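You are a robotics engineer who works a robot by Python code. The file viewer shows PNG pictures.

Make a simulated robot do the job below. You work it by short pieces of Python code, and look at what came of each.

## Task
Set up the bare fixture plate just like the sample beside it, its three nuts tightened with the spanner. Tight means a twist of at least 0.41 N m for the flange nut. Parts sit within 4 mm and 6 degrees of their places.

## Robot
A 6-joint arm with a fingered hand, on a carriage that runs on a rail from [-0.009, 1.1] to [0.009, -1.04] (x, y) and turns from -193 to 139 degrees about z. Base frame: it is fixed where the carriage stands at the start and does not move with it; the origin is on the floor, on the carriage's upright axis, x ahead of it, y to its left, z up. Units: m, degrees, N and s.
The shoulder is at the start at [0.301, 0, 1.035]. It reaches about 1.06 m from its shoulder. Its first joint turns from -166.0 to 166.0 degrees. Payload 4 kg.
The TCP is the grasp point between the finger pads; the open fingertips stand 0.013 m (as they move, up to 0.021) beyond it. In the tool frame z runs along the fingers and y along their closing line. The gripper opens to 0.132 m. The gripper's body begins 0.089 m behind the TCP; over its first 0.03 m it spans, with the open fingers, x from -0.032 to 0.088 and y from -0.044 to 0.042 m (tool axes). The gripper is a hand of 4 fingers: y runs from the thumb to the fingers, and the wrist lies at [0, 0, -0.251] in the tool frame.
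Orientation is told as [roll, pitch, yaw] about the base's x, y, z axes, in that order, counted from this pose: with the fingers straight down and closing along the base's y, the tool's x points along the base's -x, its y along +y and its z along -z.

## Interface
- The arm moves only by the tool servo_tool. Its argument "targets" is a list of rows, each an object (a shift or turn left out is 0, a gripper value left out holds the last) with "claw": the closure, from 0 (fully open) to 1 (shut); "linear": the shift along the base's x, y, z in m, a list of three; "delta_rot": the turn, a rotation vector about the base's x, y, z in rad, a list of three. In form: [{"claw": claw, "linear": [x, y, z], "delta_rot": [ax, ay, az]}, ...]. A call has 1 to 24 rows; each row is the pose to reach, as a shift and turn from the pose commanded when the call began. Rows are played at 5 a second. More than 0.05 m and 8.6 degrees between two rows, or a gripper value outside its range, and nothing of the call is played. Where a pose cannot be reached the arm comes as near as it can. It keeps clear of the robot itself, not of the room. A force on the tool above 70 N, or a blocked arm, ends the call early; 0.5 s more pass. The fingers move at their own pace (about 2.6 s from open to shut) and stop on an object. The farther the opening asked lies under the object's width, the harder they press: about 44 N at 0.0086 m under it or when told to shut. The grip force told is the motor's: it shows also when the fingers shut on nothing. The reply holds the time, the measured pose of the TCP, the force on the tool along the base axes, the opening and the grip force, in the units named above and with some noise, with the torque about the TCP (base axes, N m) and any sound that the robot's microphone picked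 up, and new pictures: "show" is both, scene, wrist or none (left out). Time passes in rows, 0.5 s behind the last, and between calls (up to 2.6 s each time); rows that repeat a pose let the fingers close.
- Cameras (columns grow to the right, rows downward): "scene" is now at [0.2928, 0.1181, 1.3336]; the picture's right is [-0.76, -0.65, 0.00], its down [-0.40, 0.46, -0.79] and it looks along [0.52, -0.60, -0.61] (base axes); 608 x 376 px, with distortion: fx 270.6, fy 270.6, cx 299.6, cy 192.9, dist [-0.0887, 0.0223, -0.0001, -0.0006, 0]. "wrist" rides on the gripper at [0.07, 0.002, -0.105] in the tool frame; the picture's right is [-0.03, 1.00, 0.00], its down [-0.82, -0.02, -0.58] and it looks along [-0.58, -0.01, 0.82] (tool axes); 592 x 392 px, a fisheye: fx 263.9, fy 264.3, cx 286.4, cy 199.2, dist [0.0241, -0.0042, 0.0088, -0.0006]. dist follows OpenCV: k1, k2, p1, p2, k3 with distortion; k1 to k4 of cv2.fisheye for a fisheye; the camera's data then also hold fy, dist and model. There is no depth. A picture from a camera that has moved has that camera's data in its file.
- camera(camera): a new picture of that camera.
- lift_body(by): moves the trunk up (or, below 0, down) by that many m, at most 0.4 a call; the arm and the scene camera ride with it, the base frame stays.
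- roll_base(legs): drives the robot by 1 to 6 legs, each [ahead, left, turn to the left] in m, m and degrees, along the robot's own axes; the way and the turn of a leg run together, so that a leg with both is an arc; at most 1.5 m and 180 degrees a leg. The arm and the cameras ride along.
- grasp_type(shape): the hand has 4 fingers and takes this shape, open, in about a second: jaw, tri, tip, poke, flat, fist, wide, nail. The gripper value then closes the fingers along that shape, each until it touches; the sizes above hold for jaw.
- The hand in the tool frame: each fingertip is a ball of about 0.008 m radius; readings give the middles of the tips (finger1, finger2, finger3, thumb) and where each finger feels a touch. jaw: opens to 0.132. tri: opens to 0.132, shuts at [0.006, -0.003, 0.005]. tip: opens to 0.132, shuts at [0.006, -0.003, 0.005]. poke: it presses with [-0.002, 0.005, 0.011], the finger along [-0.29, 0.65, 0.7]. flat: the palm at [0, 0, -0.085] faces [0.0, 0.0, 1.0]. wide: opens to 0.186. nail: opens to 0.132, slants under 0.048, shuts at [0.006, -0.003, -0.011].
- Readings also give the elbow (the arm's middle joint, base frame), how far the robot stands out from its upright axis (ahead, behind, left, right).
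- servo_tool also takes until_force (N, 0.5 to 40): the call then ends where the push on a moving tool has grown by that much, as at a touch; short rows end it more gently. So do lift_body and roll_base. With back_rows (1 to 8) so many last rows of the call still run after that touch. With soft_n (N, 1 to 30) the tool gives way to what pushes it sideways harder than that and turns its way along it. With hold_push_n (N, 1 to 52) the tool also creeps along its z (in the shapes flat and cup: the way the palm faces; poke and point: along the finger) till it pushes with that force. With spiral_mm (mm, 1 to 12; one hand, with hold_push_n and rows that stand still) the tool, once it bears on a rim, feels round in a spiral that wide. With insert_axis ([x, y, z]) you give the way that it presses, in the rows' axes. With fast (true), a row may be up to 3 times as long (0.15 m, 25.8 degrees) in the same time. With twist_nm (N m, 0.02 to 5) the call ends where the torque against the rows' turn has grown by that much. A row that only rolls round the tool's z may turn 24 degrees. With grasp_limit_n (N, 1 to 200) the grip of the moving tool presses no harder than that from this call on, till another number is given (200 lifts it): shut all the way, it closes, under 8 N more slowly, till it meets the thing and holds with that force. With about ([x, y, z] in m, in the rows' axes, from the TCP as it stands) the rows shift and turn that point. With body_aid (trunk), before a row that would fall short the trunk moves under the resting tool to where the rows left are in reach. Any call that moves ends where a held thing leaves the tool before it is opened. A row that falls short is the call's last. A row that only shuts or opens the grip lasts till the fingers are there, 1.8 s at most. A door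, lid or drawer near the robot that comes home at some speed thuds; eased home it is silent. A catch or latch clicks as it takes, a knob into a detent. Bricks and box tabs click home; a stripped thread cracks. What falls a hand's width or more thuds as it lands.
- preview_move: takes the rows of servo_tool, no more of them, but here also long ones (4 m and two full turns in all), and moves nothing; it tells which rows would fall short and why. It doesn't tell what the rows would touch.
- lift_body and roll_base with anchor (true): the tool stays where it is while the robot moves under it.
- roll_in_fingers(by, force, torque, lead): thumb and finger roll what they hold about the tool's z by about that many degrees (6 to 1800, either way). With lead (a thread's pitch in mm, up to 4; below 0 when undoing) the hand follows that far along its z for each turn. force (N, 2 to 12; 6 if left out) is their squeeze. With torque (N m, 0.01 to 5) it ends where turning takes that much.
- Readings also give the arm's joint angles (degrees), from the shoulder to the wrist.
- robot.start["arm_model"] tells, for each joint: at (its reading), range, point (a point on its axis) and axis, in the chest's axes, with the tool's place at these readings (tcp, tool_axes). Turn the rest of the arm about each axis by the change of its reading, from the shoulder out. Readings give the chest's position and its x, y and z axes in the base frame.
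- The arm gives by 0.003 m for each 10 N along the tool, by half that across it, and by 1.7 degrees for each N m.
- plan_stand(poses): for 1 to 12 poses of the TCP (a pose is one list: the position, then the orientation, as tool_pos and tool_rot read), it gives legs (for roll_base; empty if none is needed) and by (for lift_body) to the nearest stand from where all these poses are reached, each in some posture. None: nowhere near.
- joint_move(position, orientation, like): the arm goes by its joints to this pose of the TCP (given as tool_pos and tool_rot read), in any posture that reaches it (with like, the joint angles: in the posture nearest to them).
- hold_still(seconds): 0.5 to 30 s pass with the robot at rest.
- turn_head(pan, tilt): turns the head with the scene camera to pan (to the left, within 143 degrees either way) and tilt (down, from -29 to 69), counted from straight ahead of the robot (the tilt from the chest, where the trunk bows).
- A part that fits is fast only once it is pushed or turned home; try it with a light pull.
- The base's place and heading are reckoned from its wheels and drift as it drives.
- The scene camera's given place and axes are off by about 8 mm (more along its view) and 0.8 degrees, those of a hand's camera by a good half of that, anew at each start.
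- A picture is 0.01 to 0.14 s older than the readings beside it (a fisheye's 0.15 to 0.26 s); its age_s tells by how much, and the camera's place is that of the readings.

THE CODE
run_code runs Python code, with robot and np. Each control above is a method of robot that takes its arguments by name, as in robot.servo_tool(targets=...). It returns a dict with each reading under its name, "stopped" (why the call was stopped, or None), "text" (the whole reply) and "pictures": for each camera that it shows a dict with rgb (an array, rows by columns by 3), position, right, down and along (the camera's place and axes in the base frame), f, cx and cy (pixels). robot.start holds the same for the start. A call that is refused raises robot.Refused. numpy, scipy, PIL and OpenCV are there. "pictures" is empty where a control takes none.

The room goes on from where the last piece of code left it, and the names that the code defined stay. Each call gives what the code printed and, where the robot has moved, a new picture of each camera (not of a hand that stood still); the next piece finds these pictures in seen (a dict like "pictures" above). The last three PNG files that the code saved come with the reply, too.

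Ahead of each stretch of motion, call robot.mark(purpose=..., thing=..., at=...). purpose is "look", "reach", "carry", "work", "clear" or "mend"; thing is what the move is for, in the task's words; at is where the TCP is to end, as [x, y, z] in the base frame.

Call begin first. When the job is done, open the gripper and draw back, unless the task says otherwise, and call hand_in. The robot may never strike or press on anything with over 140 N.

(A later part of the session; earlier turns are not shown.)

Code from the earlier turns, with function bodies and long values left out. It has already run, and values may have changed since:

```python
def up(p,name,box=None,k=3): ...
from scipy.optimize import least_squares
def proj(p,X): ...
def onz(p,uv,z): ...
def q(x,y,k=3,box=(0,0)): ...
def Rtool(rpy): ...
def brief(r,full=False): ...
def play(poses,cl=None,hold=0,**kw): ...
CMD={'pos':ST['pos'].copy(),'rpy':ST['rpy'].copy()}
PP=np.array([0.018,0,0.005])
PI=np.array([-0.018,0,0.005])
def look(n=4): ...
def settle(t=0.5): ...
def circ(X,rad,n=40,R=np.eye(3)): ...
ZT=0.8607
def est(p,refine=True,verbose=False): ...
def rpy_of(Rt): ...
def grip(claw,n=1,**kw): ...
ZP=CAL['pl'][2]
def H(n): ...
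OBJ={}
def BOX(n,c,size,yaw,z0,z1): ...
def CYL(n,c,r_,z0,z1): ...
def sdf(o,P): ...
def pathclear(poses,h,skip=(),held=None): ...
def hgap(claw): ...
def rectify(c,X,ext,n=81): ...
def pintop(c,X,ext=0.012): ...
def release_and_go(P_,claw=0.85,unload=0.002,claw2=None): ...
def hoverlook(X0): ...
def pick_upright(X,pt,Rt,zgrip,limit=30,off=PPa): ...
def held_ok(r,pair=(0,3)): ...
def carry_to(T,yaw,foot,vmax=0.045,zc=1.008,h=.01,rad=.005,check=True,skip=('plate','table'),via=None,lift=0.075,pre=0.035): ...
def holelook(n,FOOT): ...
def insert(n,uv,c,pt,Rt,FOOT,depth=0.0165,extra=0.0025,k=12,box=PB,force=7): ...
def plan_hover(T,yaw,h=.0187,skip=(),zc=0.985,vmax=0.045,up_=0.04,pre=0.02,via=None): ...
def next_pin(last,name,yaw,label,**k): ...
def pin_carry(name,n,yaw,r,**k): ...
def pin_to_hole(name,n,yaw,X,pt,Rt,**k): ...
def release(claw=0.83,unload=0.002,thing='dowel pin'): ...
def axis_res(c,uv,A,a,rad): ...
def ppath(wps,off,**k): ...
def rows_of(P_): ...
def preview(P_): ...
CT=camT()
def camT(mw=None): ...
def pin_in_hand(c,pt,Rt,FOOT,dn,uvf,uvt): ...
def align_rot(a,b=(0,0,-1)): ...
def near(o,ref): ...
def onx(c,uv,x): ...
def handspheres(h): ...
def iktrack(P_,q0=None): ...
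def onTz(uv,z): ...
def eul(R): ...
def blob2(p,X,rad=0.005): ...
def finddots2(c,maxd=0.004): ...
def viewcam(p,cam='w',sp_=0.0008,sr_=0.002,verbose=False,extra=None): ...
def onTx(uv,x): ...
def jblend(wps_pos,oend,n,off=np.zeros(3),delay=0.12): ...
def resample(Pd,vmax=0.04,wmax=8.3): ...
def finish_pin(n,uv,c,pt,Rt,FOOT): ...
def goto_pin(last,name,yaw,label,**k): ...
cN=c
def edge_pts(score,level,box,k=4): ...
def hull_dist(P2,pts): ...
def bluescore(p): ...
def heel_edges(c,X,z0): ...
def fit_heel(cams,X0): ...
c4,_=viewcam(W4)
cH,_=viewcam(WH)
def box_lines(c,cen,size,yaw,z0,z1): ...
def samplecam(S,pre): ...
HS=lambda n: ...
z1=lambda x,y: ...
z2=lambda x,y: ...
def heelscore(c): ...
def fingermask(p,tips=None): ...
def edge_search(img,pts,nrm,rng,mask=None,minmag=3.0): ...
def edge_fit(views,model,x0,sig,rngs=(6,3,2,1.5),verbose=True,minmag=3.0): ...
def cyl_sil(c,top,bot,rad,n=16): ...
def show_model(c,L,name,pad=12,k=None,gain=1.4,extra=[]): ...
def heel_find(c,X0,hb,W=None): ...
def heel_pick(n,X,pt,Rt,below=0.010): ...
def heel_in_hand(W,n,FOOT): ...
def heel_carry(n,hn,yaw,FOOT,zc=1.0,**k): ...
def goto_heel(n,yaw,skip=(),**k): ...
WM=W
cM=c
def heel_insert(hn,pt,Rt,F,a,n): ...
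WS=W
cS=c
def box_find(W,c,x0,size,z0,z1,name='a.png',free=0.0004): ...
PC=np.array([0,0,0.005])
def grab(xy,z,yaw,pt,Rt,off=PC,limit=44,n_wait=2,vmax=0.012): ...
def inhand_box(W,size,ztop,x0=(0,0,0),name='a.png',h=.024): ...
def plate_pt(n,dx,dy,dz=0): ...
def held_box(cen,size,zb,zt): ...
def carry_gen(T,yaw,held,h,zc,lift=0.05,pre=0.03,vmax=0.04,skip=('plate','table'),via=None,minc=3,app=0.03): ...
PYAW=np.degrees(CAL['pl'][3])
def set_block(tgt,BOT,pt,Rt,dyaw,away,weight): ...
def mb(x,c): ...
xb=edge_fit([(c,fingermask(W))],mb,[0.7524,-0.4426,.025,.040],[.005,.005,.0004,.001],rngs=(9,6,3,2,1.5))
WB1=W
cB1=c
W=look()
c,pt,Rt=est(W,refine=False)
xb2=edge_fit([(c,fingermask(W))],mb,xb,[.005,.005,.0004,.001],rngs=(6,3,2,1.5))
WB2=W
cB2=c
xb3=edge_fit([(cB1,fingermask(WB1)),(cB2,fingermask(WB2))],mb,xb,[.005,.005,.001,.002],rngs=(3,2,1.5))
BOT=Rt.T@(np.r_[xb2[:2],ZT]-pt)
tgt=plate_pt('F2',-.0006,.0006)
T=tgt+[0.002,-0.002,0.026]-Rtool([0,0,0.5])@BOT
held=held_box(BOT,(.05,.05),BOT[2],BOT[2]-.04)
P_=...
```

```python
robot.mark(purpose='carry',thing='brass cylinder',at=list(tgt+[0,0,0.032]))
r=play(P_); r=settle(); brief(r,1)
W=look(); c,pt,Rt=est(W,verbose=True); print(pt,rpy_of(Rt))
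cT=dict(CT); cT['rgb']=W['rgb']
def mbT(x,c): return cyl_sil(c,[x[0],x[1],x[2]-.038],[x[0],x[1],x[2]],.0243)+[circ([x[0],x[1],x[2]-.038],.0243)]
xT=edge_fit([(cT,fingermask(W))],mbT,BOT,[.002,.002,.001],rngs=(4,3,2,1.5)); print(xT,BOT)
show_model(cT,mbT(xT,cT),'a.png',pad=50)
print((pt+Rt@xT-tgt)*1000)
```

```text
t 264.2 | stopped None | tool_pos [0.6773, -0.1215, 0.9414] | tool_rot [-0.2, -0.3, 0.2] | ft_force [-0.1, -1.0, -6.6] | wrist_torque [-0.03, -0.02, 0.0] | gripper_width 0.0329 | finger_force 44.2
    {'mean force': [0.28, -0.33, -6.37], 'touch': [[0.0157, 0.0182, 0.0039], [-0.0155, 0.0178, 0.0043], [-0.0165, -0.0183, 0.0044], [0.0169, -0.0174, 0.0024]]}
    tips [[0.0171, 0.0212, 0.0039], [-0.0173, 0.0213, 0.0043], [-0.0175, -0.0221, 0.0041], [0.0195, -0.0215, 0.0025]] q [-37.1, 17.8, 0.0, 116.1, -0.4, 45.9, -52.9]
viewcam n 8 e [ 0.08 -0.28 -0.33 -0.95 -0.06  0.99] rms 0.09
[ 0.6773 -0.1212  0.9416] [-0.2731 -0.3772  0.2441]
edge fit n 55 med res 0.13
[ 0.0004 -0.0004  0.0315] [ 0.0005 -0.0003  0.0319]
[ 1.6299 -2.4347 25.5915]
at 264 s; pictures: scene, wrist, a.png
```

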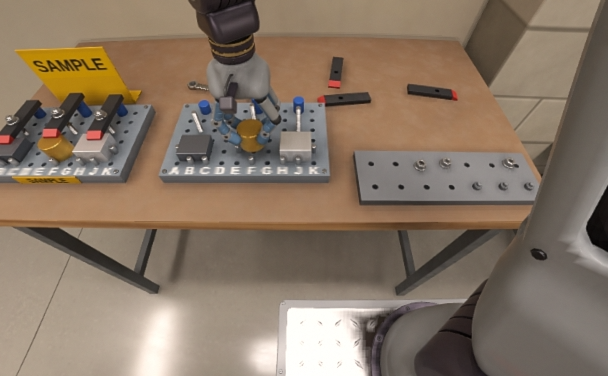

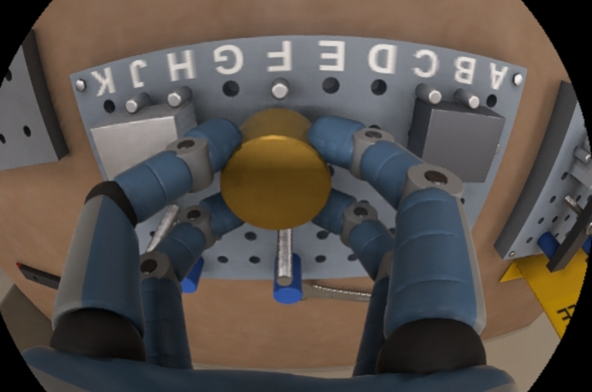

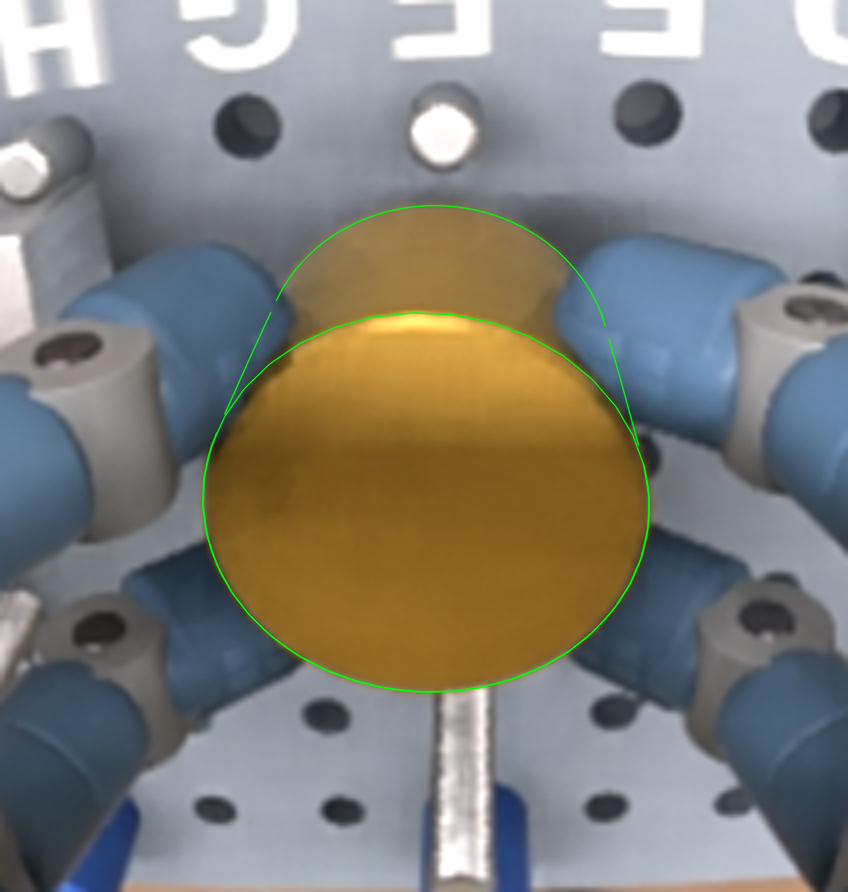

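```python
BOT=np.array([0.0004,-0.0004,0.0318])
r=set_block(plate_pt('F2',-.0003,.0003),BOT,pt,Rt,0,(1,-1),6.4)
r=settle(); brief(r,1)
W=look(); c,pt,Rt=est(W,verbose=True); print(pt,rpy_of(Rt),(pt+Rt@BOT-H('F2'))*1000)
def mbP(x,c): return cyl_sil(c,[x[0],x[1],ZP+x[3]],[x[0],x[1],ZP],x[2])+[circ([x[0],x[1],ZP+x[3]],x[2])]
xp=edge_fit([(c,fingermask(W))],mbP,np.r_[H('F2')[:2],.0245,.038],[.003,.003,.0005,.001],rngs=(4,3,2,1.5)); print(xp,(xp[:2]-H('F2')[:2])*1000)
show_model(c,mbP(xp,c),'a.png',pad=50)
```

```text
t 267.1 | stopped None | tool_pos [0.6764, -0.1188, 0.9175] | tool_rot [0.0, -0.3, 0.1] | ft_force [-0.3, -1.8, 3.7] | wrist_torque [0.05, -0.01, -0.03] | gripper_width 0.033 | finger_force 44.0
    {'mean force': [-0.19, -1.38, 4.49], 'touch': [[0.0156, 0.0179, 0.0044], [-0.0158, 0.0182, 0.0039], [-0.0152, -0.0181, 0.0043], [0.0174, -0.018, 0.0034]], "joints allow a turn about the tool's z of": [220.0, -120.0]}
t 267.6 | stopped None | tool_pos [0.6764, -0.1188, 0.9175] | tool_rot [0.0, -0.3, 0.1] | ft_force [0.1, -1.8, 3.4] | wrist_torque [0.06, 0.04, -0.06] | gripper_width 0.033 | finger_force 44.1
    {'mean force': [-0.05, -1.0, 3.97], 'touch': [[0.0153, 0.0181, 0.0036], [-0.0157, 0.0186, 0.0038], [-0.0163, -0.0176, 0.0043], [0.0179, -0.0181, 0.0022]]}
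    tips [[0.0171, 0.0212, 0.0039], [-0.0173, 0.0213, 0.0043], [-0.0175, -0.0221, 0.0041], [0.0191, -0.0204, 0.003]] q [-37.4, 20.1, 0.0, 117.4, -0.3, 42.3, -52.6]
viewcam n 10 e [ 0.36 -0.82 -0.31 -1.36  0.11 -1.08] rms 0.089
[ 0.6761 -0.119   0.9171] [-0.0309 -0.409   0.1689] [-0.0989  0.5731  0.7945]
edge fit n 52 med res 0.11
[ 0.6767 -0.1197  0.0246  0.0381] [0.6932 0.3147]
at 268 s; pictures: scene, wrist, a.png
```

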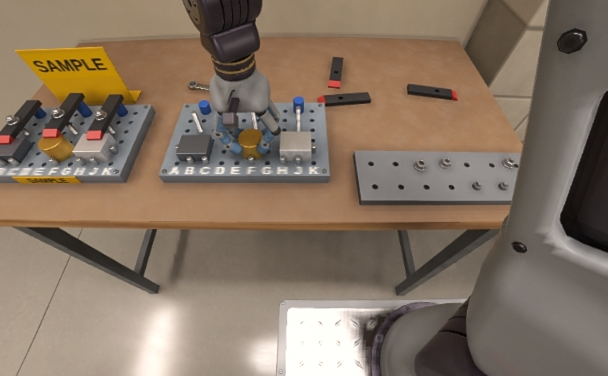

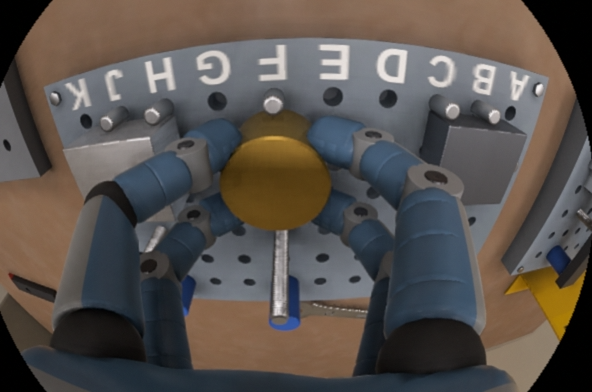

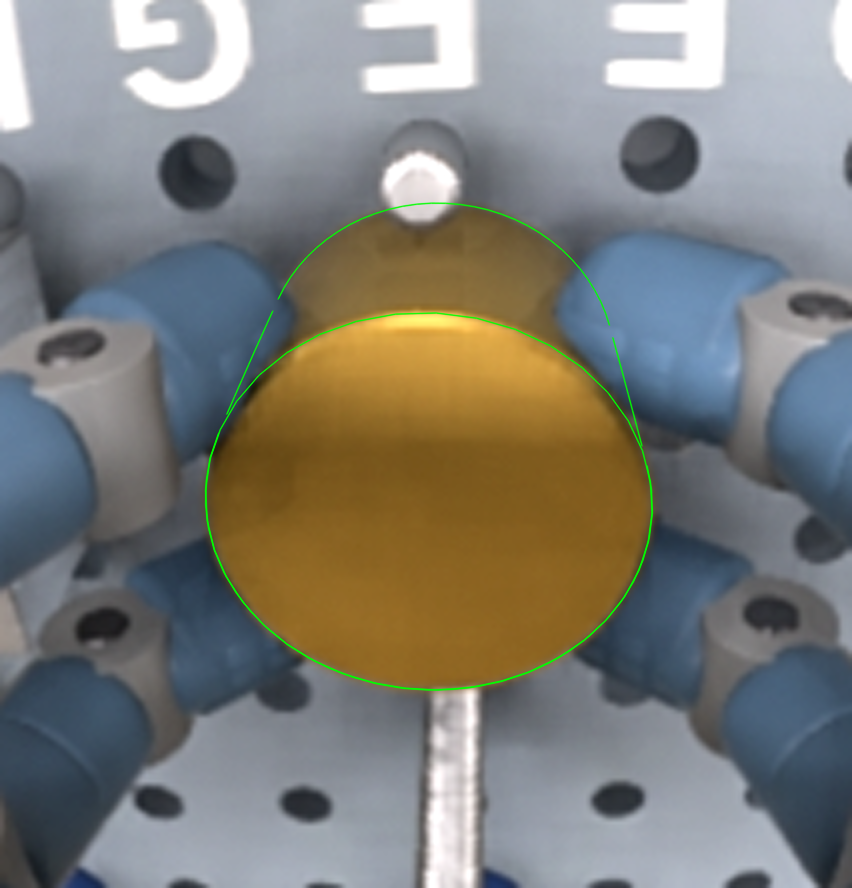

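```python
CYL('brass',xp[:2],.025,ZP,ZP+.039)
r=release(claw=0.58,unload=0.001,thing='brass cylinder')
T=np.array([0.978,-0.3097,ZT+0.012+0.035])
P_=plan_hover(T,-8.6,h=.0354,skip=('brass',),zc=0.99,up_=0.05,pre=0.025)
robot.mark(purpose='reach',thing='strap clamp',at=[0.978,-0.3097,ZT+0.015])
r=play(P_); r=settle(); brief(r,1)
W=look(); c,pt,Rt=est(W,refine=False); print(pt,rpy_of(Rt)); WA1=W; cA1=c
up(W,'a.png',(150,20,420,330),3)
```

```text
released t 269.3 0.0558 0.2 None [[0.0187, 0.0369, 0.0048], [-0.0184, 0.0363, 0.0048], [-0.0179, -0.0356, 0.0046], [0.0189, -0.0365, 0.005]]
rows 13 [(6.4, 'alu'), (8.8, 'alu'), (11.3, 'alu')] q4 72.8 116.8 q7 -73.8 -53.4
t 272.8 | stopped None | tool_pos [0.9784, -0.3095, 0.9071] | tool_rot [0.0, -0.1, -8.7] | ft_force [0.6, -0.1, -0.4] | wrist_torque [-0.02, 0.03, -0.03] | gripper_width 0.0558 | finger_force 0.0
    {'mean force': [0.15, 0.13, -0.07]}
    tips [[0.0187, 0.0369, 0.0048], [-0.0184, 0.0363, 0.0048], [-0.018, -0.035, 0.0051], [0.0189, -0.0365, 0.005]] q [-7.9, 45.5, 0.0, 72.9, -0.1, 61.4, -73.5]
[ 0.9789 -0.3089  0.9067] [-0.0905 -0.0931 -8.6593]
at 273 s; pictures: scene, wrist, a.png
```

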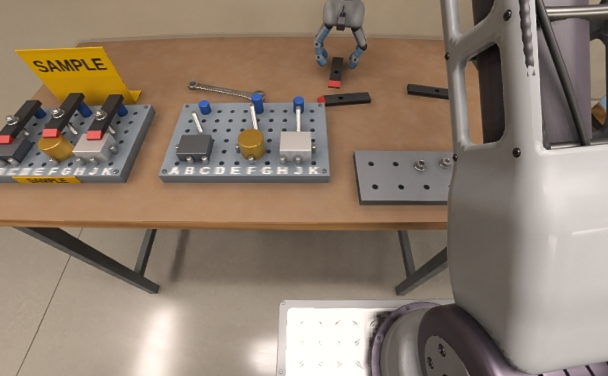

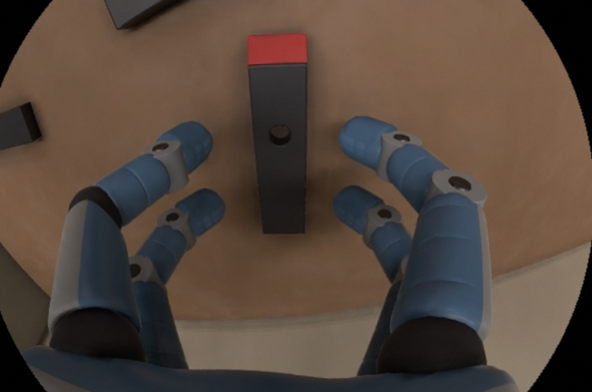

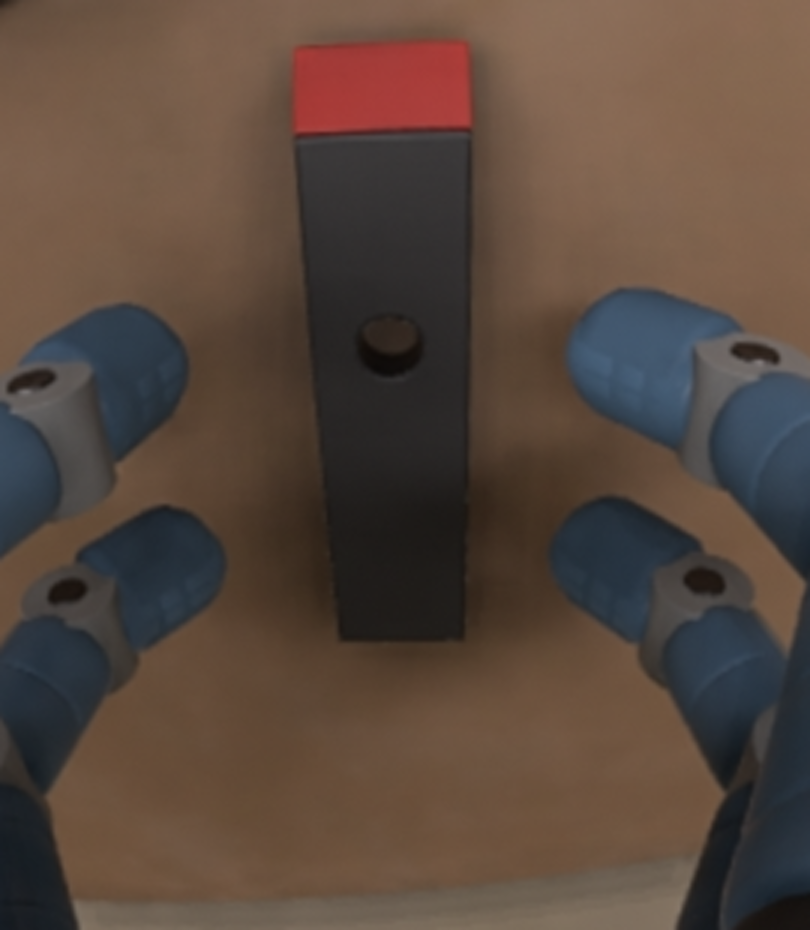

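```python
def strap_lines(x,z,w=.030,Ln=.040,Lt=.074,rh=.0055,s=1,n=18):
    """x=(hole x,y,nose direction in deg); top face at z"""
    a=np.radians(x[2]); u=np.array([np.cos(a),np.sin(a),0]); v=np.array([-u[1],u[0],0]); C=np.r_[x[:2],z]
    L=[np.linspace(C+u*(Ln-.002)+sg*v*w/2,C-u*(Lt-.002)+sg*v*w/2,2*n) for sg in(1,-1)]
    L+=[np.linspace(C+u*d+v*(w/2-.002),C+u*d-v*(w/2-.002),10) for d in(Ln,-Lt)]
    L.append(circ(C,rh,24)); return L
ms=lambda x,c: strap_lines(x,ZT+x[7],*x[3:7])
h0=onz(c,q(390,345,3,(150,20,420,330)),ZT+.012); print(h0)
xs=edge_fit([(c,fingermask(W))],ms,np.r_[h0[:2],171.4,.030,.040,.074,.0055,.012],[.003,.003,3,.002,.005,.005,.001,.0001],rngs=(7,4,2,1.5),minmag=1.5); print(xs)
show_model(c,ms(xs,c),'a.png',pad=22,gain=2.2)
print(onz(c,q(383,43,3,(150,20,420,330)),ZT+.004))
```

```text
[[ 0.9705 -0.3067  0.8727]]
Traceback (most recent call last):
  File "code102", line 9, in <module>
    xs=edge_fit([(c,fingermask(W))],ms,np.r_[h0[:2],171.4,.030,.040,.074,.0055,.012],[.003,.003,3,.002,.005,.005,.001,.0001],rngs=(7,4,2,1.5),minmag=1.5); print(xs)
                                       ~~~~~^^^^^^^^^^^^^^^^^^^^^^^^^^^^^^^^^^^^^^^^
ValueError: all the input arrays must have same number of dimensions, but the array at index 0 has 2 dimension(s) and the array at index 1 has 1 dimension(s)
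at 273 s; pictures: none, as the robot has not moved
```

```python
h0=h0[0]
xs=edge_fit([(c,fingermask(W))],ms,np.r_[h0[:2],171.4,.030,.040,.074,.0055,.012],[.003,.003,3,.002,.005,.005,.001,.0001],rngs=(7,4,2,1.5),minmag=1.5); print(xs)
show_model(c,ms(xs,c),'a.png',pad=35,gain=2.2)
print(onz(c,q(383,43,3,(150,20,420,330)),ZT+.004))
```

```text
edge fit n 116 med res 0.15
[  0.9703  -0.3067 171.2657   0.0295   0.0391   0.0732   0.0063   0.012 ]
[[ 0.9175 -0.2982  0.8647]]
at 273 s; pictures: a.png
```

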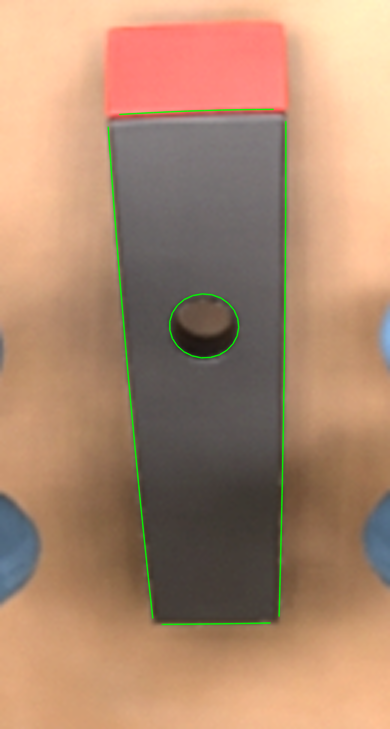

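```python
def strap_wire(x,z0,t,w=.030,Ln=.040,Lt=.075):
    return strap_lines(x,z0+t,w,Ln,Lt,.0063)+strap_lines(x,z0,w,Ln+.015,Lt,.0063)[:4]
ims=[]
for nm,cc in(('cM',cM),('cS',cS),('cA1',cA1),('cB1',cB1),('cB2',cB2),('cH',cH),('cN',cN),('c4',c4)):
    print(nm,cc['position'],[np.round(proj(cc,np.array([[*p,ZT+.01]]))[0]) for p in((.97,-.307),(.863,-.311),(.90,-.564))])
up(np.clip(WA1['rgb']*2.0,0,255).astype(np.uint8),'a.png',(0,0,200,160),5)
up(np.clip(WM['rgb']*1.6,0,255).astype(np.uint8),'b.png',None,2)
up(np.clip(WS['rgb']*1.6,0,255).astype(np.uint8),'c.png',None,2)
```

```text
cM [ 0.7374 -0.5872  1.0296] [array([560., 220.]), array([586., 143.]), array([368., 234.])]
cS [ 0.7868 -0.4714  1.0206] [array([505., 221.]), array([524., 115.]), array([214., 228.])]
cA1 [ 0.9182 -0.2929  1.0086] [array([279., 133.]), array([229., -63.]), array([-17., 135.])]
cB1 [ 0.6902 -0.4364  1.0249] [array([398., 310.]), array([424., 251.]), array([169., 278.])]
cB2 [ 0.6894 -0.4326  0.9943] [array([401., 332.]), array([433., 276.]), array([158., 302.])]
cH [ 0.5556 -0.0998  0.9988] [array([328., 106.]), array([362., 126.]), array([453., 113.])]
cN [ 0.7239 -0.485   1.0148] [array([634.,  13.]), array([575., -78.]), array([455., 227.])]
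c4 [ 0.7407 -0.149   1.1019] [array([445., 218.]), array([371., 210.]), array([338., 322.])]
at 273 s; pictures: a.png, b.png, c.png
```

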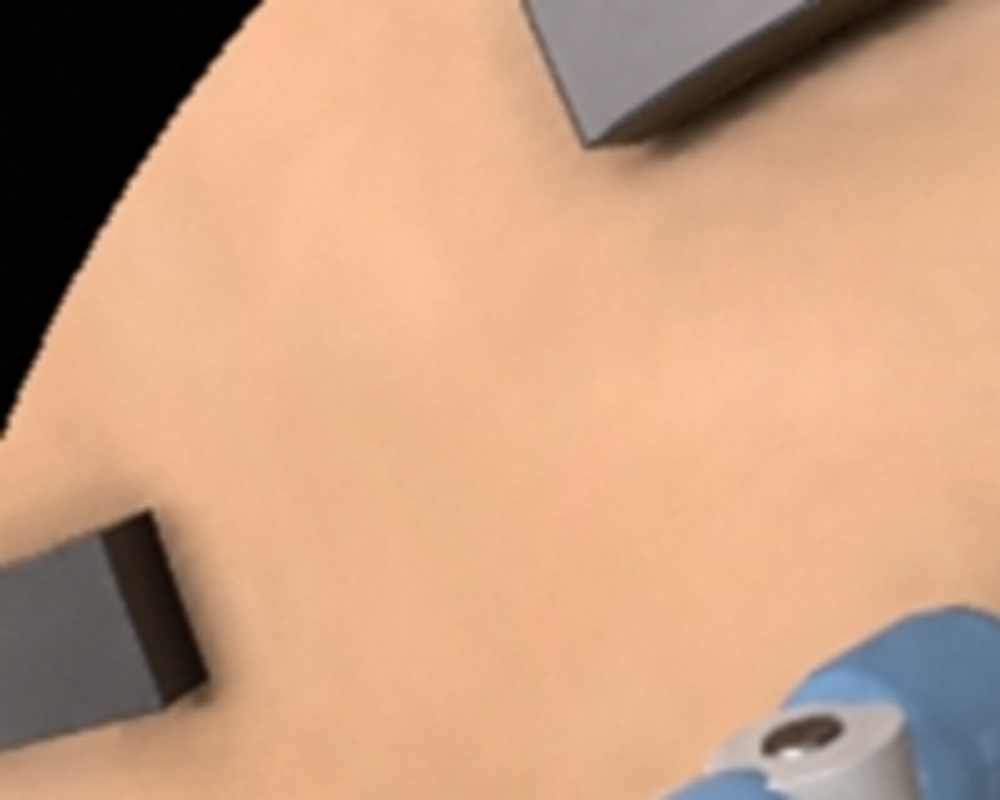

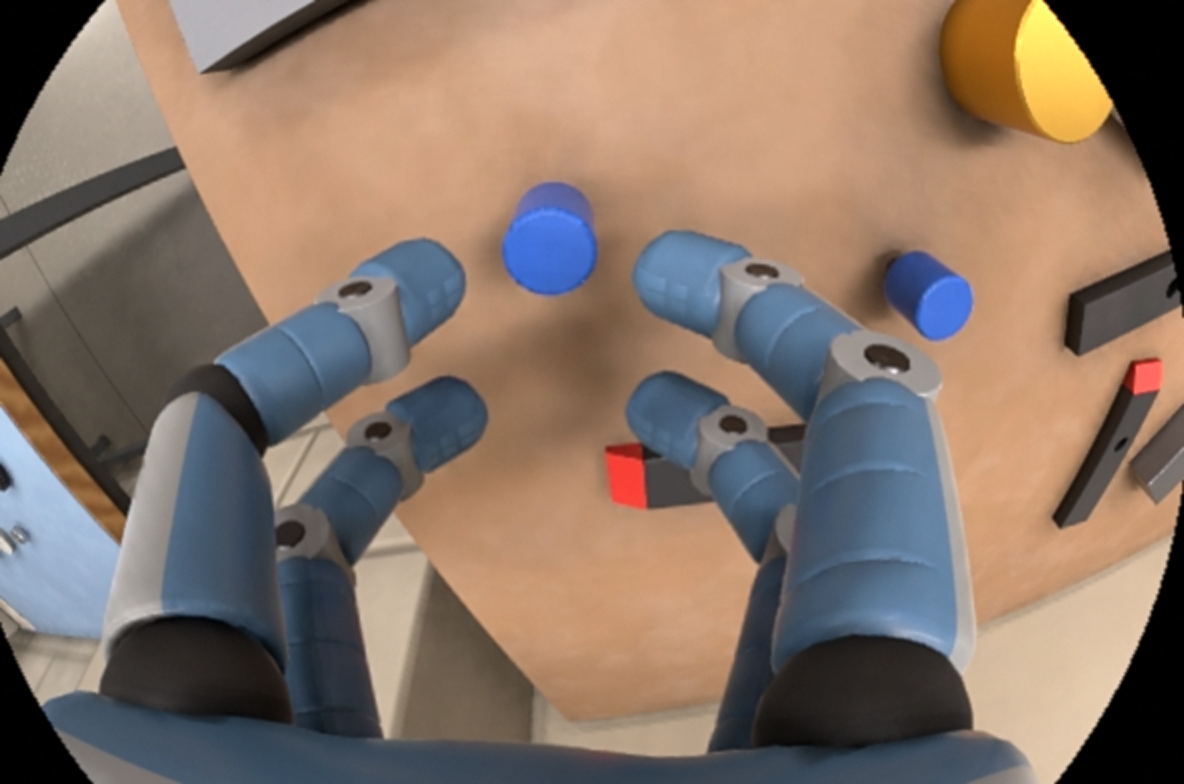

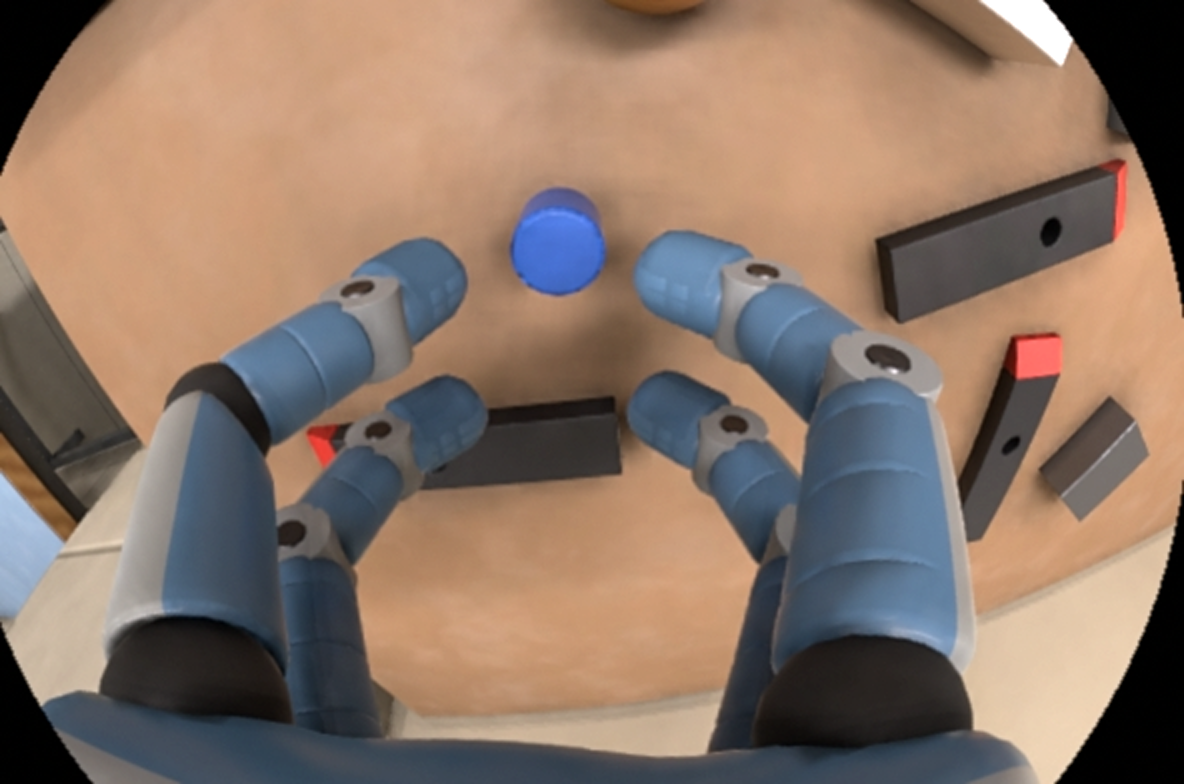

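```python
bx=(0,0,200,160)
def height(c,ub,ut,z0):
    B=onz(c,ub,z0)[0]; o=least_squares(lambda h: (proj(c,np.array([B+[0,0,h[0]]]))[0]-np.ravel(ut)),[.01],x_scale=.001); return B,o.x[0],o.fun
for b_,t_ in(((150,512),(103,531)),((209,680),(164,709)),((648,140),(588,148))):
    print(height(cA1,q(*b_,5,bx),q(*t_,5,bx),ZT))
print(np.linalg.norm(onz(cA1,q(150,512,5,bx),ZT)-onz(cA1,q(209,680,5,bx),ZT)))
bb=(0,0,592,392)
for b_,t_ in(((613,398),(619,416)),((876,240),(891,253)),((884,310),(899,322))):
    print(height(cS,q(*b_,2,bb),q(*t_,2,bb),ZT))
print(PC,PP,PI)
```

```text
(array([ 0.8998, -0.4882,  0.8607]), np.float64(0.009817677152031088), array([0.2896, 0.5908]))
(array([ 0.9282, -0.4924,  0.8607]), np.float64(0.010700277805014615), array([0.0414, 0.0623]))
(array([ 0.8891, -0.3793,  0.8607]), np.float64(0.012681855423522535), array([-0.0561, -0.6341]))
0.02872988886871287
(array([ 0.8992, -0.4895,  0.8607]), np.float64(0.011266828515791057), array([-2.1411,  0.1982]))
(array([ 0.8597, -0.3857,  0.8607]), np.float64(0.011314876087933485), array([ 0.4862, -0.6557]))
(array([ 0.8881, -0.3822,  0.8607]), np.float64(0.010608668209616154), array([-0.7361,  0.7314]))
[0.    0.    0.005] [0.018 0.    0.005] [-0.018  0.     0.005]
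at 273 s; pictures: none, as the robot has not moved
```

```python
def grab_flat(xy,z,yaw,pt,Rt,limit=44,off=PC):
    o=CMD['rpy']+[0,0,yaw-near(rpy_of(Rt),[0,0,yaw])[2]]
    f0=CMD['pos']+Rtool(CMD['rpy'])@off; dlt=np.r_[xy[:2],z]-(pt+Rt@off)
    P_,cl=ppath([(f0+[dlt[0],dlt[1],dlt[2]*.3],o),(f0+dlt,o)],off,vmax=0.008,smooth=0.005)
    r=play(P_,None,1,until_force=3); brief(r)
    r=grip(1.0,1,grasp_limit_n=limit)
    for i in range(3):
        if held_ok(r,(0,1,2,3)) and r['finger_force']>0.8*limit: break
        r=settle()
    brief(r,1); return r
a=np.radians(xs[2]); u=np.array([np.cos(a),np.sin(a)])
r=grab_flat(xs[:2]-u*0.008,ZT+0.0090,xs[2]-180,pt,Rt)
W=look(); c,pt,Rt=est(W,refine=False); print(pt,rpy_of(Rt))
xs2=edge_fit([(c,fingermask(W))],ms,xs,[.003,.003,3,.002,.005,.005,.001,.0001],rngs=(7,4,2,1.5),minmag=1.5); print(xs2)
show_model(c,ms(xs2,c),'a.png',pad=45,gain=2.0)
xs3=edge_fit([(cA1,fingermask(WA1)),(c,fingermask(W))],ms,xs,[.003,.003,3,.002,.005,.005,.001,.003],rngs=(4,2,1.5),minmag=1.5); print(xs3)
```

```text
t 274.9 | stopped None | tool_pos [0.9769, -0.3089, 0.8762] | tool_rot [0.0, -0.1, -8.7] | ft_force [0.2, -0.3, -0.7] | wrist_torque [-0.06, 0.03, -0.03] | gripper_width 0.0558 | finger_force 0.0
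    {"joints allow a turn about the tool's z of": [240.0, -100.0]}
t 277.1 | stopped None | tool_pos [0.9767, -0.309, 0.8759] | tool_rot [0.0, -0.1, -8.7] | ft_force [-0.6, 0.2, -0.6] | wrist_torque [-0.01, 0.06, 0.01] | gripper_width 0.0259 | finger_force 44.0
    {'mean force': [0.17, 0.13, 0.11], 'touch': [[0.0178, 0.017, 0.0037], [-0.0182, 0.0159, 0.0049], [-0.018, -0.0137, 0.0041], [0.0189, -0.0134, 0.0032]], "joints allow a turn about the tool's z of": [240.0, -100.0]}
    tips [[0.0185, 0.0202, 0.0035], [-0.0184, 0.0193, 0.0047], [-0.0185, -0.0177, 0.0041], [0.0196, -0.0166, 0.0039]] q [-7.9, 47.4, 0.0, 74.6, -0.1, 57.9, -73.5]
[ 0.9782 -0.3093  0.8755] [-0.1148 -0.1495 -8.5803]
edge fit n 86 med res 0.18
[  0.9722  -0.3071 170.7082   0.0299   0.0403   0.0738   0.0059   0.012 ]
edge fit n 201 med res 0.24
[  0.9673  -0.3059 171.0406   0.0276   0.0366   0.0685   0.0058   0.0204]
at 277 s; pictures: scene, wrist, a.png
```

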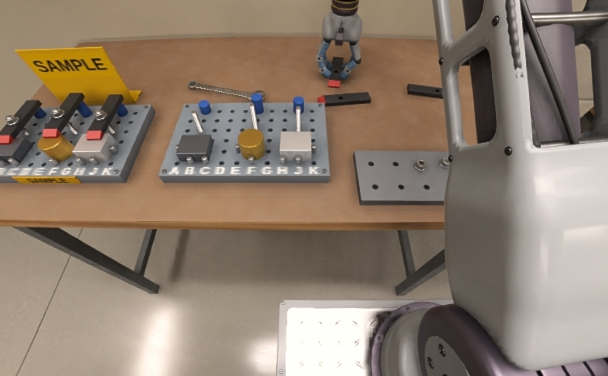

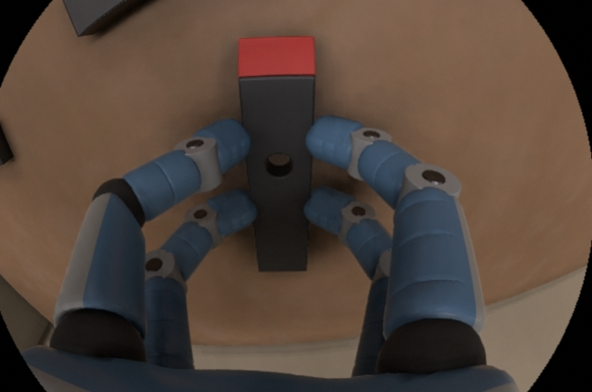

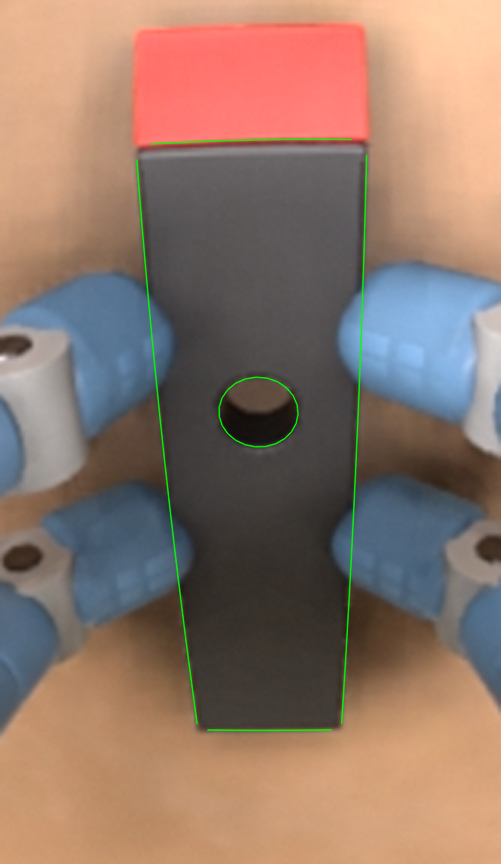

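```python
def strap_inhand(W,x0,name='a.png',zt=None):
    cT=dict(CT); cT['rgb']=W['rgb']
    def m(x,c):
        L=strap_lines(x,0,x[5],x[6],x[7],x[8]); 
        return [np.c_[l[:,:2],x[3]+np.tan(np.radians(x[4]))*(l[:,0]-x[0])] for l in L]
    x=edge_fit([(cT,fingermask(W))],m,np.r_[x0[:4],0,.0297,.0397,.0738,.006],[.003,.003,3,.001,.3,.0002,.0005,.0006,.0003],rngs=(5,3,2,1.5),minmag=1.5)
    show_model(cT,m(x,cT),name,pad=45,gain=1.8); print('inhand',x); return x
ht=Rt.T@(np.r_[xs2[:2],ZT+.012]-pt); print(ht)
xi=strap_inhand(W,[ht[0],ht[1],0,ht[2]])
OBJ.pop('strapA')
def strap_held(xi): return held_box([xi[0]-.01,xi[1]],(.13,.03),xi[3]+.012,xi[3])
HB=np.array([xi[0],xi[1],xi[3]+.012])
yaw=PYAW+xi[2]
T=H('B4')+[0,0,.053+.010]-Rtool([0,0,yaw])@HB
P_=carry_gen(T,yaw,strap_held(xi),.019,0.99,lift=0.05,pre=0.015,vmax=0.04,via=[(np.array([0.87,-0.13,0.99]),-3)],app=0.03)
print(np.round(P_,3))
```

```text
[0.0064 0.0013 0.0028]
edge fit n 86 med res 0.16
inhand [ 0.0067  0.0013  0.752   0.002  -0.625   0.0297  0.0401  0.074   0.0059]
rows 14 [(10.1, 'held-studB4'), (14.1, 'held-studB4'), (17.9, 'held-studB4')] q4max 90.0 q7 -74.0 -49.0
[[ 0.977 -0.309  0.888  0.     0.    -8.675]
 [ 0.976 -0.308  0.913  0.     0.    -8.636]
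 [ 0.962 -0.289  0.944  0.     0.    -7.98 ]
 [ 0.942 -0.263  0.967  0.     0.    -7.094]
 [ 0.923 -0.235  0.986  0.     0.    -6.149]
 [ 0.904 -0.2    0.99   0.     0.    -5.093]
 [ 0.887 -0.165  0.99   0.     0.    -4.032]
 [ 0.867 -0.13   0.99   0.     0.    -2.987]
 [ 0.84  -0.101  0.99   0.     0.    -2.016]
 [ 0.812 -0.074  0.99   0.     0.    -1.072]
 [ 0.783 -0.047  0.99   0.     0.    -0.127]
 [ 0.756 -0.018  0.986  0.     0.     0.776]
 [ 0.742 -0.001  0.973  0.     0.     1.211]
 [ 0.742 -0.001  0.961  0.     0.     1.231]]
at 277 s; pictures: a.png
```

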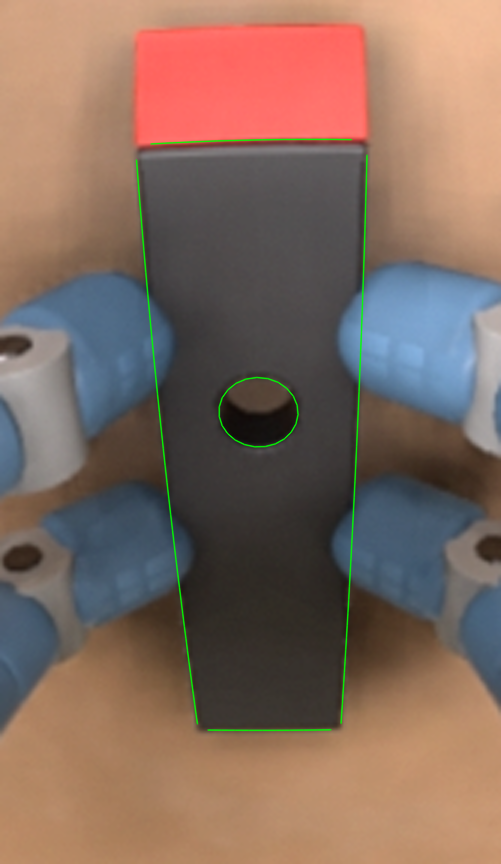

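```python
robot.mark(purpose='carry',thing='strap clamp',at=list(T-[0,0,.039]))
r=play(P_); r=settle(); brief(r,1)
W=look(); c,pt,Rt=est(W,verbose=True); print(pt,rpy_of(Rt))
xi=strap_inhand(W,xi)
HB=np.array([xi[0],xi[1],xi[3]+.012]); print('hole-stud',(pt+Rt@HB-H('B4')-[0,0,.053])*1000)
show_model(c,[circ(H('B4')+[0,0,.053],.005),circ(H('F4')+[0,0,.069],.005),circ(H('J4')+[0,0,.061],.005),circ(H('F4'),.005),circ(H('J4'),.005)],'b.png',pad=20)
```

```text
t 281.5 | stopped None | tool_pos [0.7403, -0.0011, 0.9609] | tool_rot [-0.3, 0.0, 1.0] | ft_force [0.1, -0.2, -3.7] | wrist_torque [0.01, 0.02, -0.03] | gripper_width 0.0261 | finger_force 43.9
    {'mean force': [0.12, 0.12, -3.41], 'touch': [[0.0186, 0.0169, 0.0037], [-0.0181, 0.0162, 0.0049], [-0.0178, -0.0136, 0.0039], [0.019, -0.0129, 0.0039]]}
    tips [[0.0185, 0.0202, 0.0035], [-0.0184, 0.0193, 0.0047], [-0.0185, -0.0177, 0.0041], [0.0196, -0.0166, 0.0039]] q [-42.6, 31.2, 0.0, 90.7, -0.2, 58.3, -48.2]
viewcam n 11 e [-0.99 -0.32 -0.78  2.53  0.97 -1.78] rms 0.179
[ 0.7418 -0.0004  0.9602] [-0.2848  0.1162  0.9298]
edge fit n 81 med res 0.13
inhand [ 0.0067  0.0014  0.9533  0.0021 -0.637   0.0296  0.0401  0.0738  0.0059]
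hole-stud [0.0182 0.1973 8.6956]
at 281 s; pictures: scene, wrist, a.png, b.png
```

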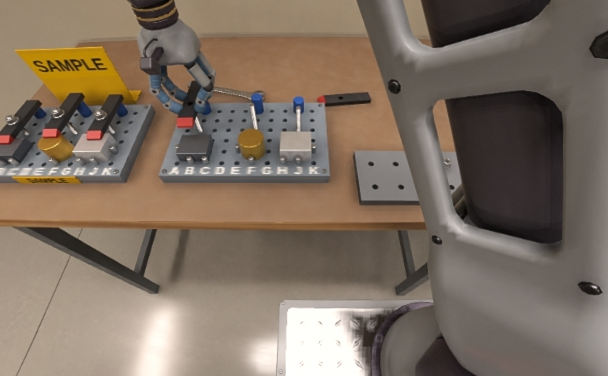

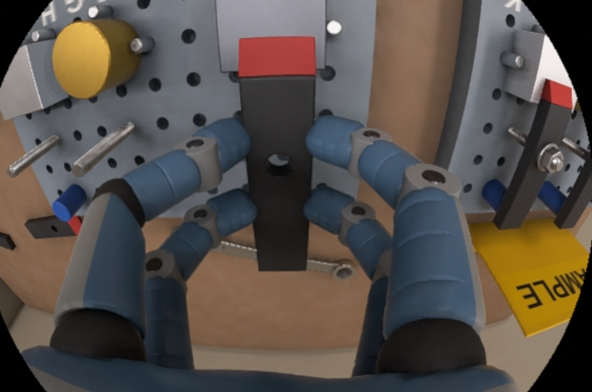

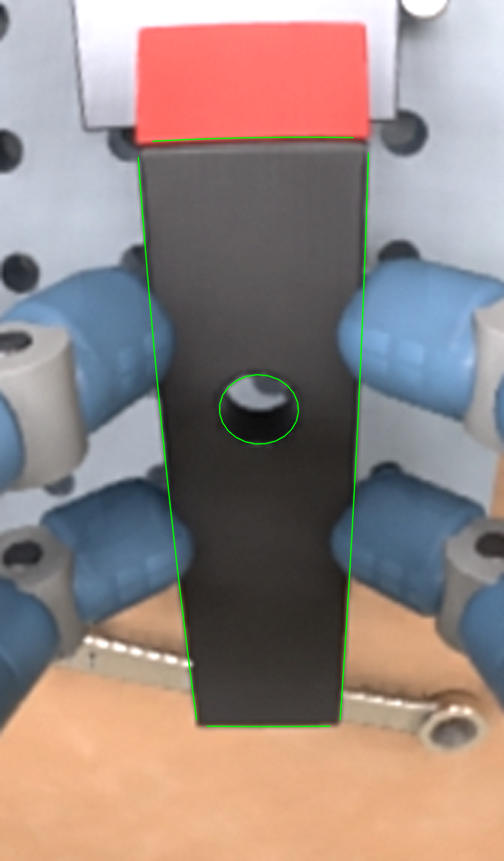

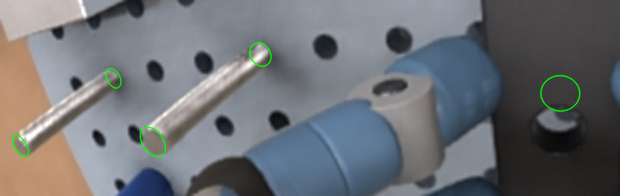

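```python
def slide_strap(name,top,seat,xi,pt,Rt,yawT,force=8):
    HB=np.array([xi[0],xi[1],xi[3]+.012])
    dyaw=yawT+xi[2]-near(rpy_of(Rt),[0,0,yawT])[2]; o=CMD['rpy']+[0,0,dyaw]
    f0=CMD['pos']+Rtool(CMD['rpy'])@HB; cur=pt+Rt@HB; dlt=H(name)-cur; h0=-dlt[2]
    zs=[top+.005,top+.002,top-.001,top-.004]+list(np.linspace(top-.008,seat+.003,6))+[seat+.0005,seat-.001,seat-.0022,seat-.0022,seat-.0022]
    P_=np.array([np.r_[f0+dlt+[0,0,z]-Rtool(o)@HB,o] for z in zs])
    r=play(P_,None,0,until_force=force); brief(r); return r
r=slide_strap('B4',.053,.024,xi,pt,Rt,PYAW)
r=settle(); brief(r,1)
W=look(); c,pt,Rt=est(W,verbose=True); print(pt,rpy_of(Rt))
xi=strap_inhand(W,xi)
HB=np.array([xi[0],xi[1],xi[3]+.012]); print('hole',(pt+Rt@HB-H('B4'))*1000,'yaw',rpy_of(Rt)[2]-xi[2]-PYAW)
```

```text
t 284.6 | stopped None | tool_pos [0.7424, -0.001, 0.9236] | tool_rot [-0.1, -0.1, 1.4] | ft_force [0.3, -0.4, 1.7] | wrist_torque [0.05, -0.02, 0.0] | gripper_width 0.0262 | finger_force 44.3
    {'mean force': [0.11, -0.36, 2.16], 'touch': [[0.0184, 0.0169, 0.0048], [-0.018, 0.0159, 0.0051], [-0.0183, -0.0138, 0.0039], [0.0182, -0.0131, 0.0026]], "joints allow a turn about the tool's z of": [220.0, -120.0]}
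t 285.1 | stopped None | tool_pos [0.7424, -0.001, 0.9236] | tool_rot [-0.1, -0.1, 1.4] | ft_force [-0.5, 0.2, 2.4] | wrist_torque [0.06, -0.02, -0.02] | gripper_width 0.0262 | finger_force 44.0
    {'mean force': [0.25, -0.08, 2.68], 'touch': [[0.0177, 0.0171, 0.004], [-0.0183, 0.0159, 0.0044], [-0.0177, -0.0142, 0.0037], [0.0186, -0.0133, 0.0041]]}
    tips [[0.0185, 0.0202, 0.0035], [-0.0184, 0.0193, 0.0047], [-0.0185, -0.0177, 0.0041], [0.018, -0.0185, 0.0038]] q [-42.6, 33.5, 0.0, 92.9, -0.2, 53.6, -48.8]
viewcam n 9 e [ 0.46  0.08 -0.55 -1.59  1.14  0.03] rms 0.185
[ 0.7417 -0.001   0.9227] [-0.1088 -0.1757  1.4267]
edge fit n 83 med res 0.18
inhand [ 0.0067  0.0013  0.4601  0.002  -0.1913  0.0297  0.0397  0.0739  0.0051]
hole [-0.1142 -0.4973 24.1701] yaw 0.4879875874618964
at 285 s; pictures: scene, wrist, a.png
```

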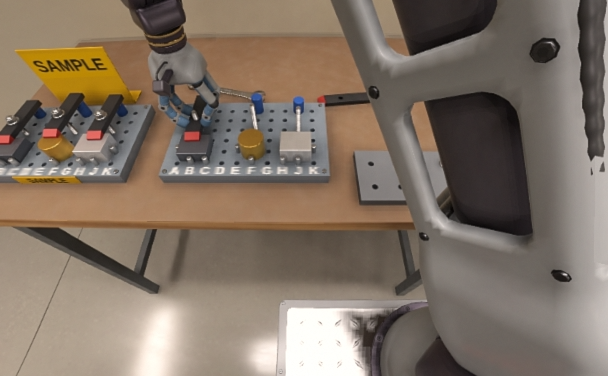

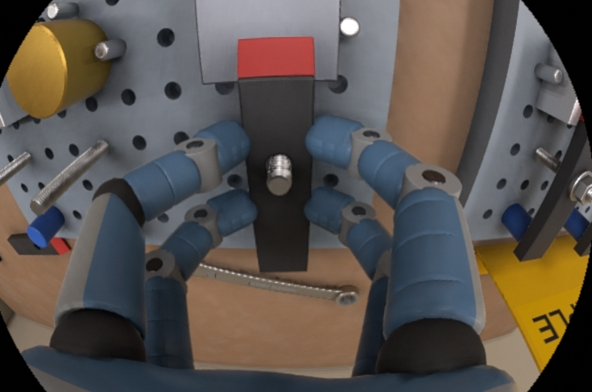

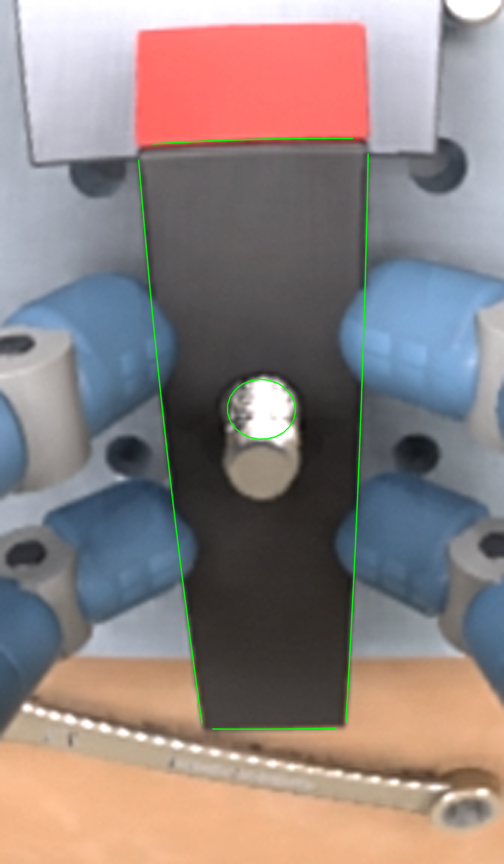

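```python
WSP1=W; cSP1=c
BOX('strapB4',plate_pt('B4',.010,0),(.128,.03),PYAW,ZP+.024,ZP+.036)
r=release(claw=0.62,unload=0.0005,thing='strap clamp')
T=np.array([0.8652,-0.3171,ZT+0.012+0.035])
p0=CMD['pos']
P_=plan_hover(T,-82,h=.034,skip=('strapB4',),zc=0.985,up_=0.04,pre=0.025)
print(pathclear(P_,.034,('table','strapB4')))
robot.mark(purpose='reach',thing='strap clamp',at=[0.8652,-0.3171,ZT+0.015])
r=play(P_); r=settle(); brief(r,1)
W=look(); c,pt,Rt=est(W,refine=False); print(pt,rpy_of(Rt)); WA2=W; cA2=c
xs=edge_fit([(c,fingermask(W))],ms,np.r_[0.8641,-0.3092,98,.0295,.0395,.0735,.006,.012],[.003,.003,3,.001,.002,.002,.001,.0001],rngs=(9,6,4,2,1.5),minmag=1.5); print(xs)
show_model(c,ms(xs,c),'a.png',pad=35,gain=2.0)
```

```text
released t 286.6 0.0505 0.1 None [[0.0186, 0.0342, 0.0053], [-0.0176, 0.0327, 0.0052], [-0.0179, -0.0325, 0.0049], [0.0178, -0.0313, 0.0045]]
rows 15 [(18.0, 'dark'), (19.6, 'studB4'), (19.6, 'studF4')] q4 91.2 99.0 q7 -49.4 0.5
[(18.0, 'dark'), (19.6, 'studB4'), (19.6, 'studF4')]
t 290.6 | stopped None | tool_pos [0.8651, -0.3181, 0.9077] | tool_rot [-0.2, -0.4, -82.1] | ft_force [-0.1, -0.7, -0.6] | wrist_torque [0.0, -0.01, 0.01] | gripper_width 0.0495 | finger_force 0.0
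    {'mean force': [0.28, -0.15, -0.26]}
    tips [[0.0186, 0.0342, 0.0053], [-0.018, 0.0329, 0.0067], [-0.0179, -0.0331, 0.0053], [0.0178, -0.0313, 0.0045]] q [-8.8, 31.8, 0.0, 99.0, -0.5, 49.5, 1.1]
[ 0.8645 -0.3176  0.9071] [ -0.2584  -0.4123 -82.0306]
edge fit n 113 med res 0.20
[ 0.862  -0.3104 97.6146  0.0283  0.0395  0.0737  0.0063  0.012 ]
at 291 s; pictures: scene, wrist, a.png
```

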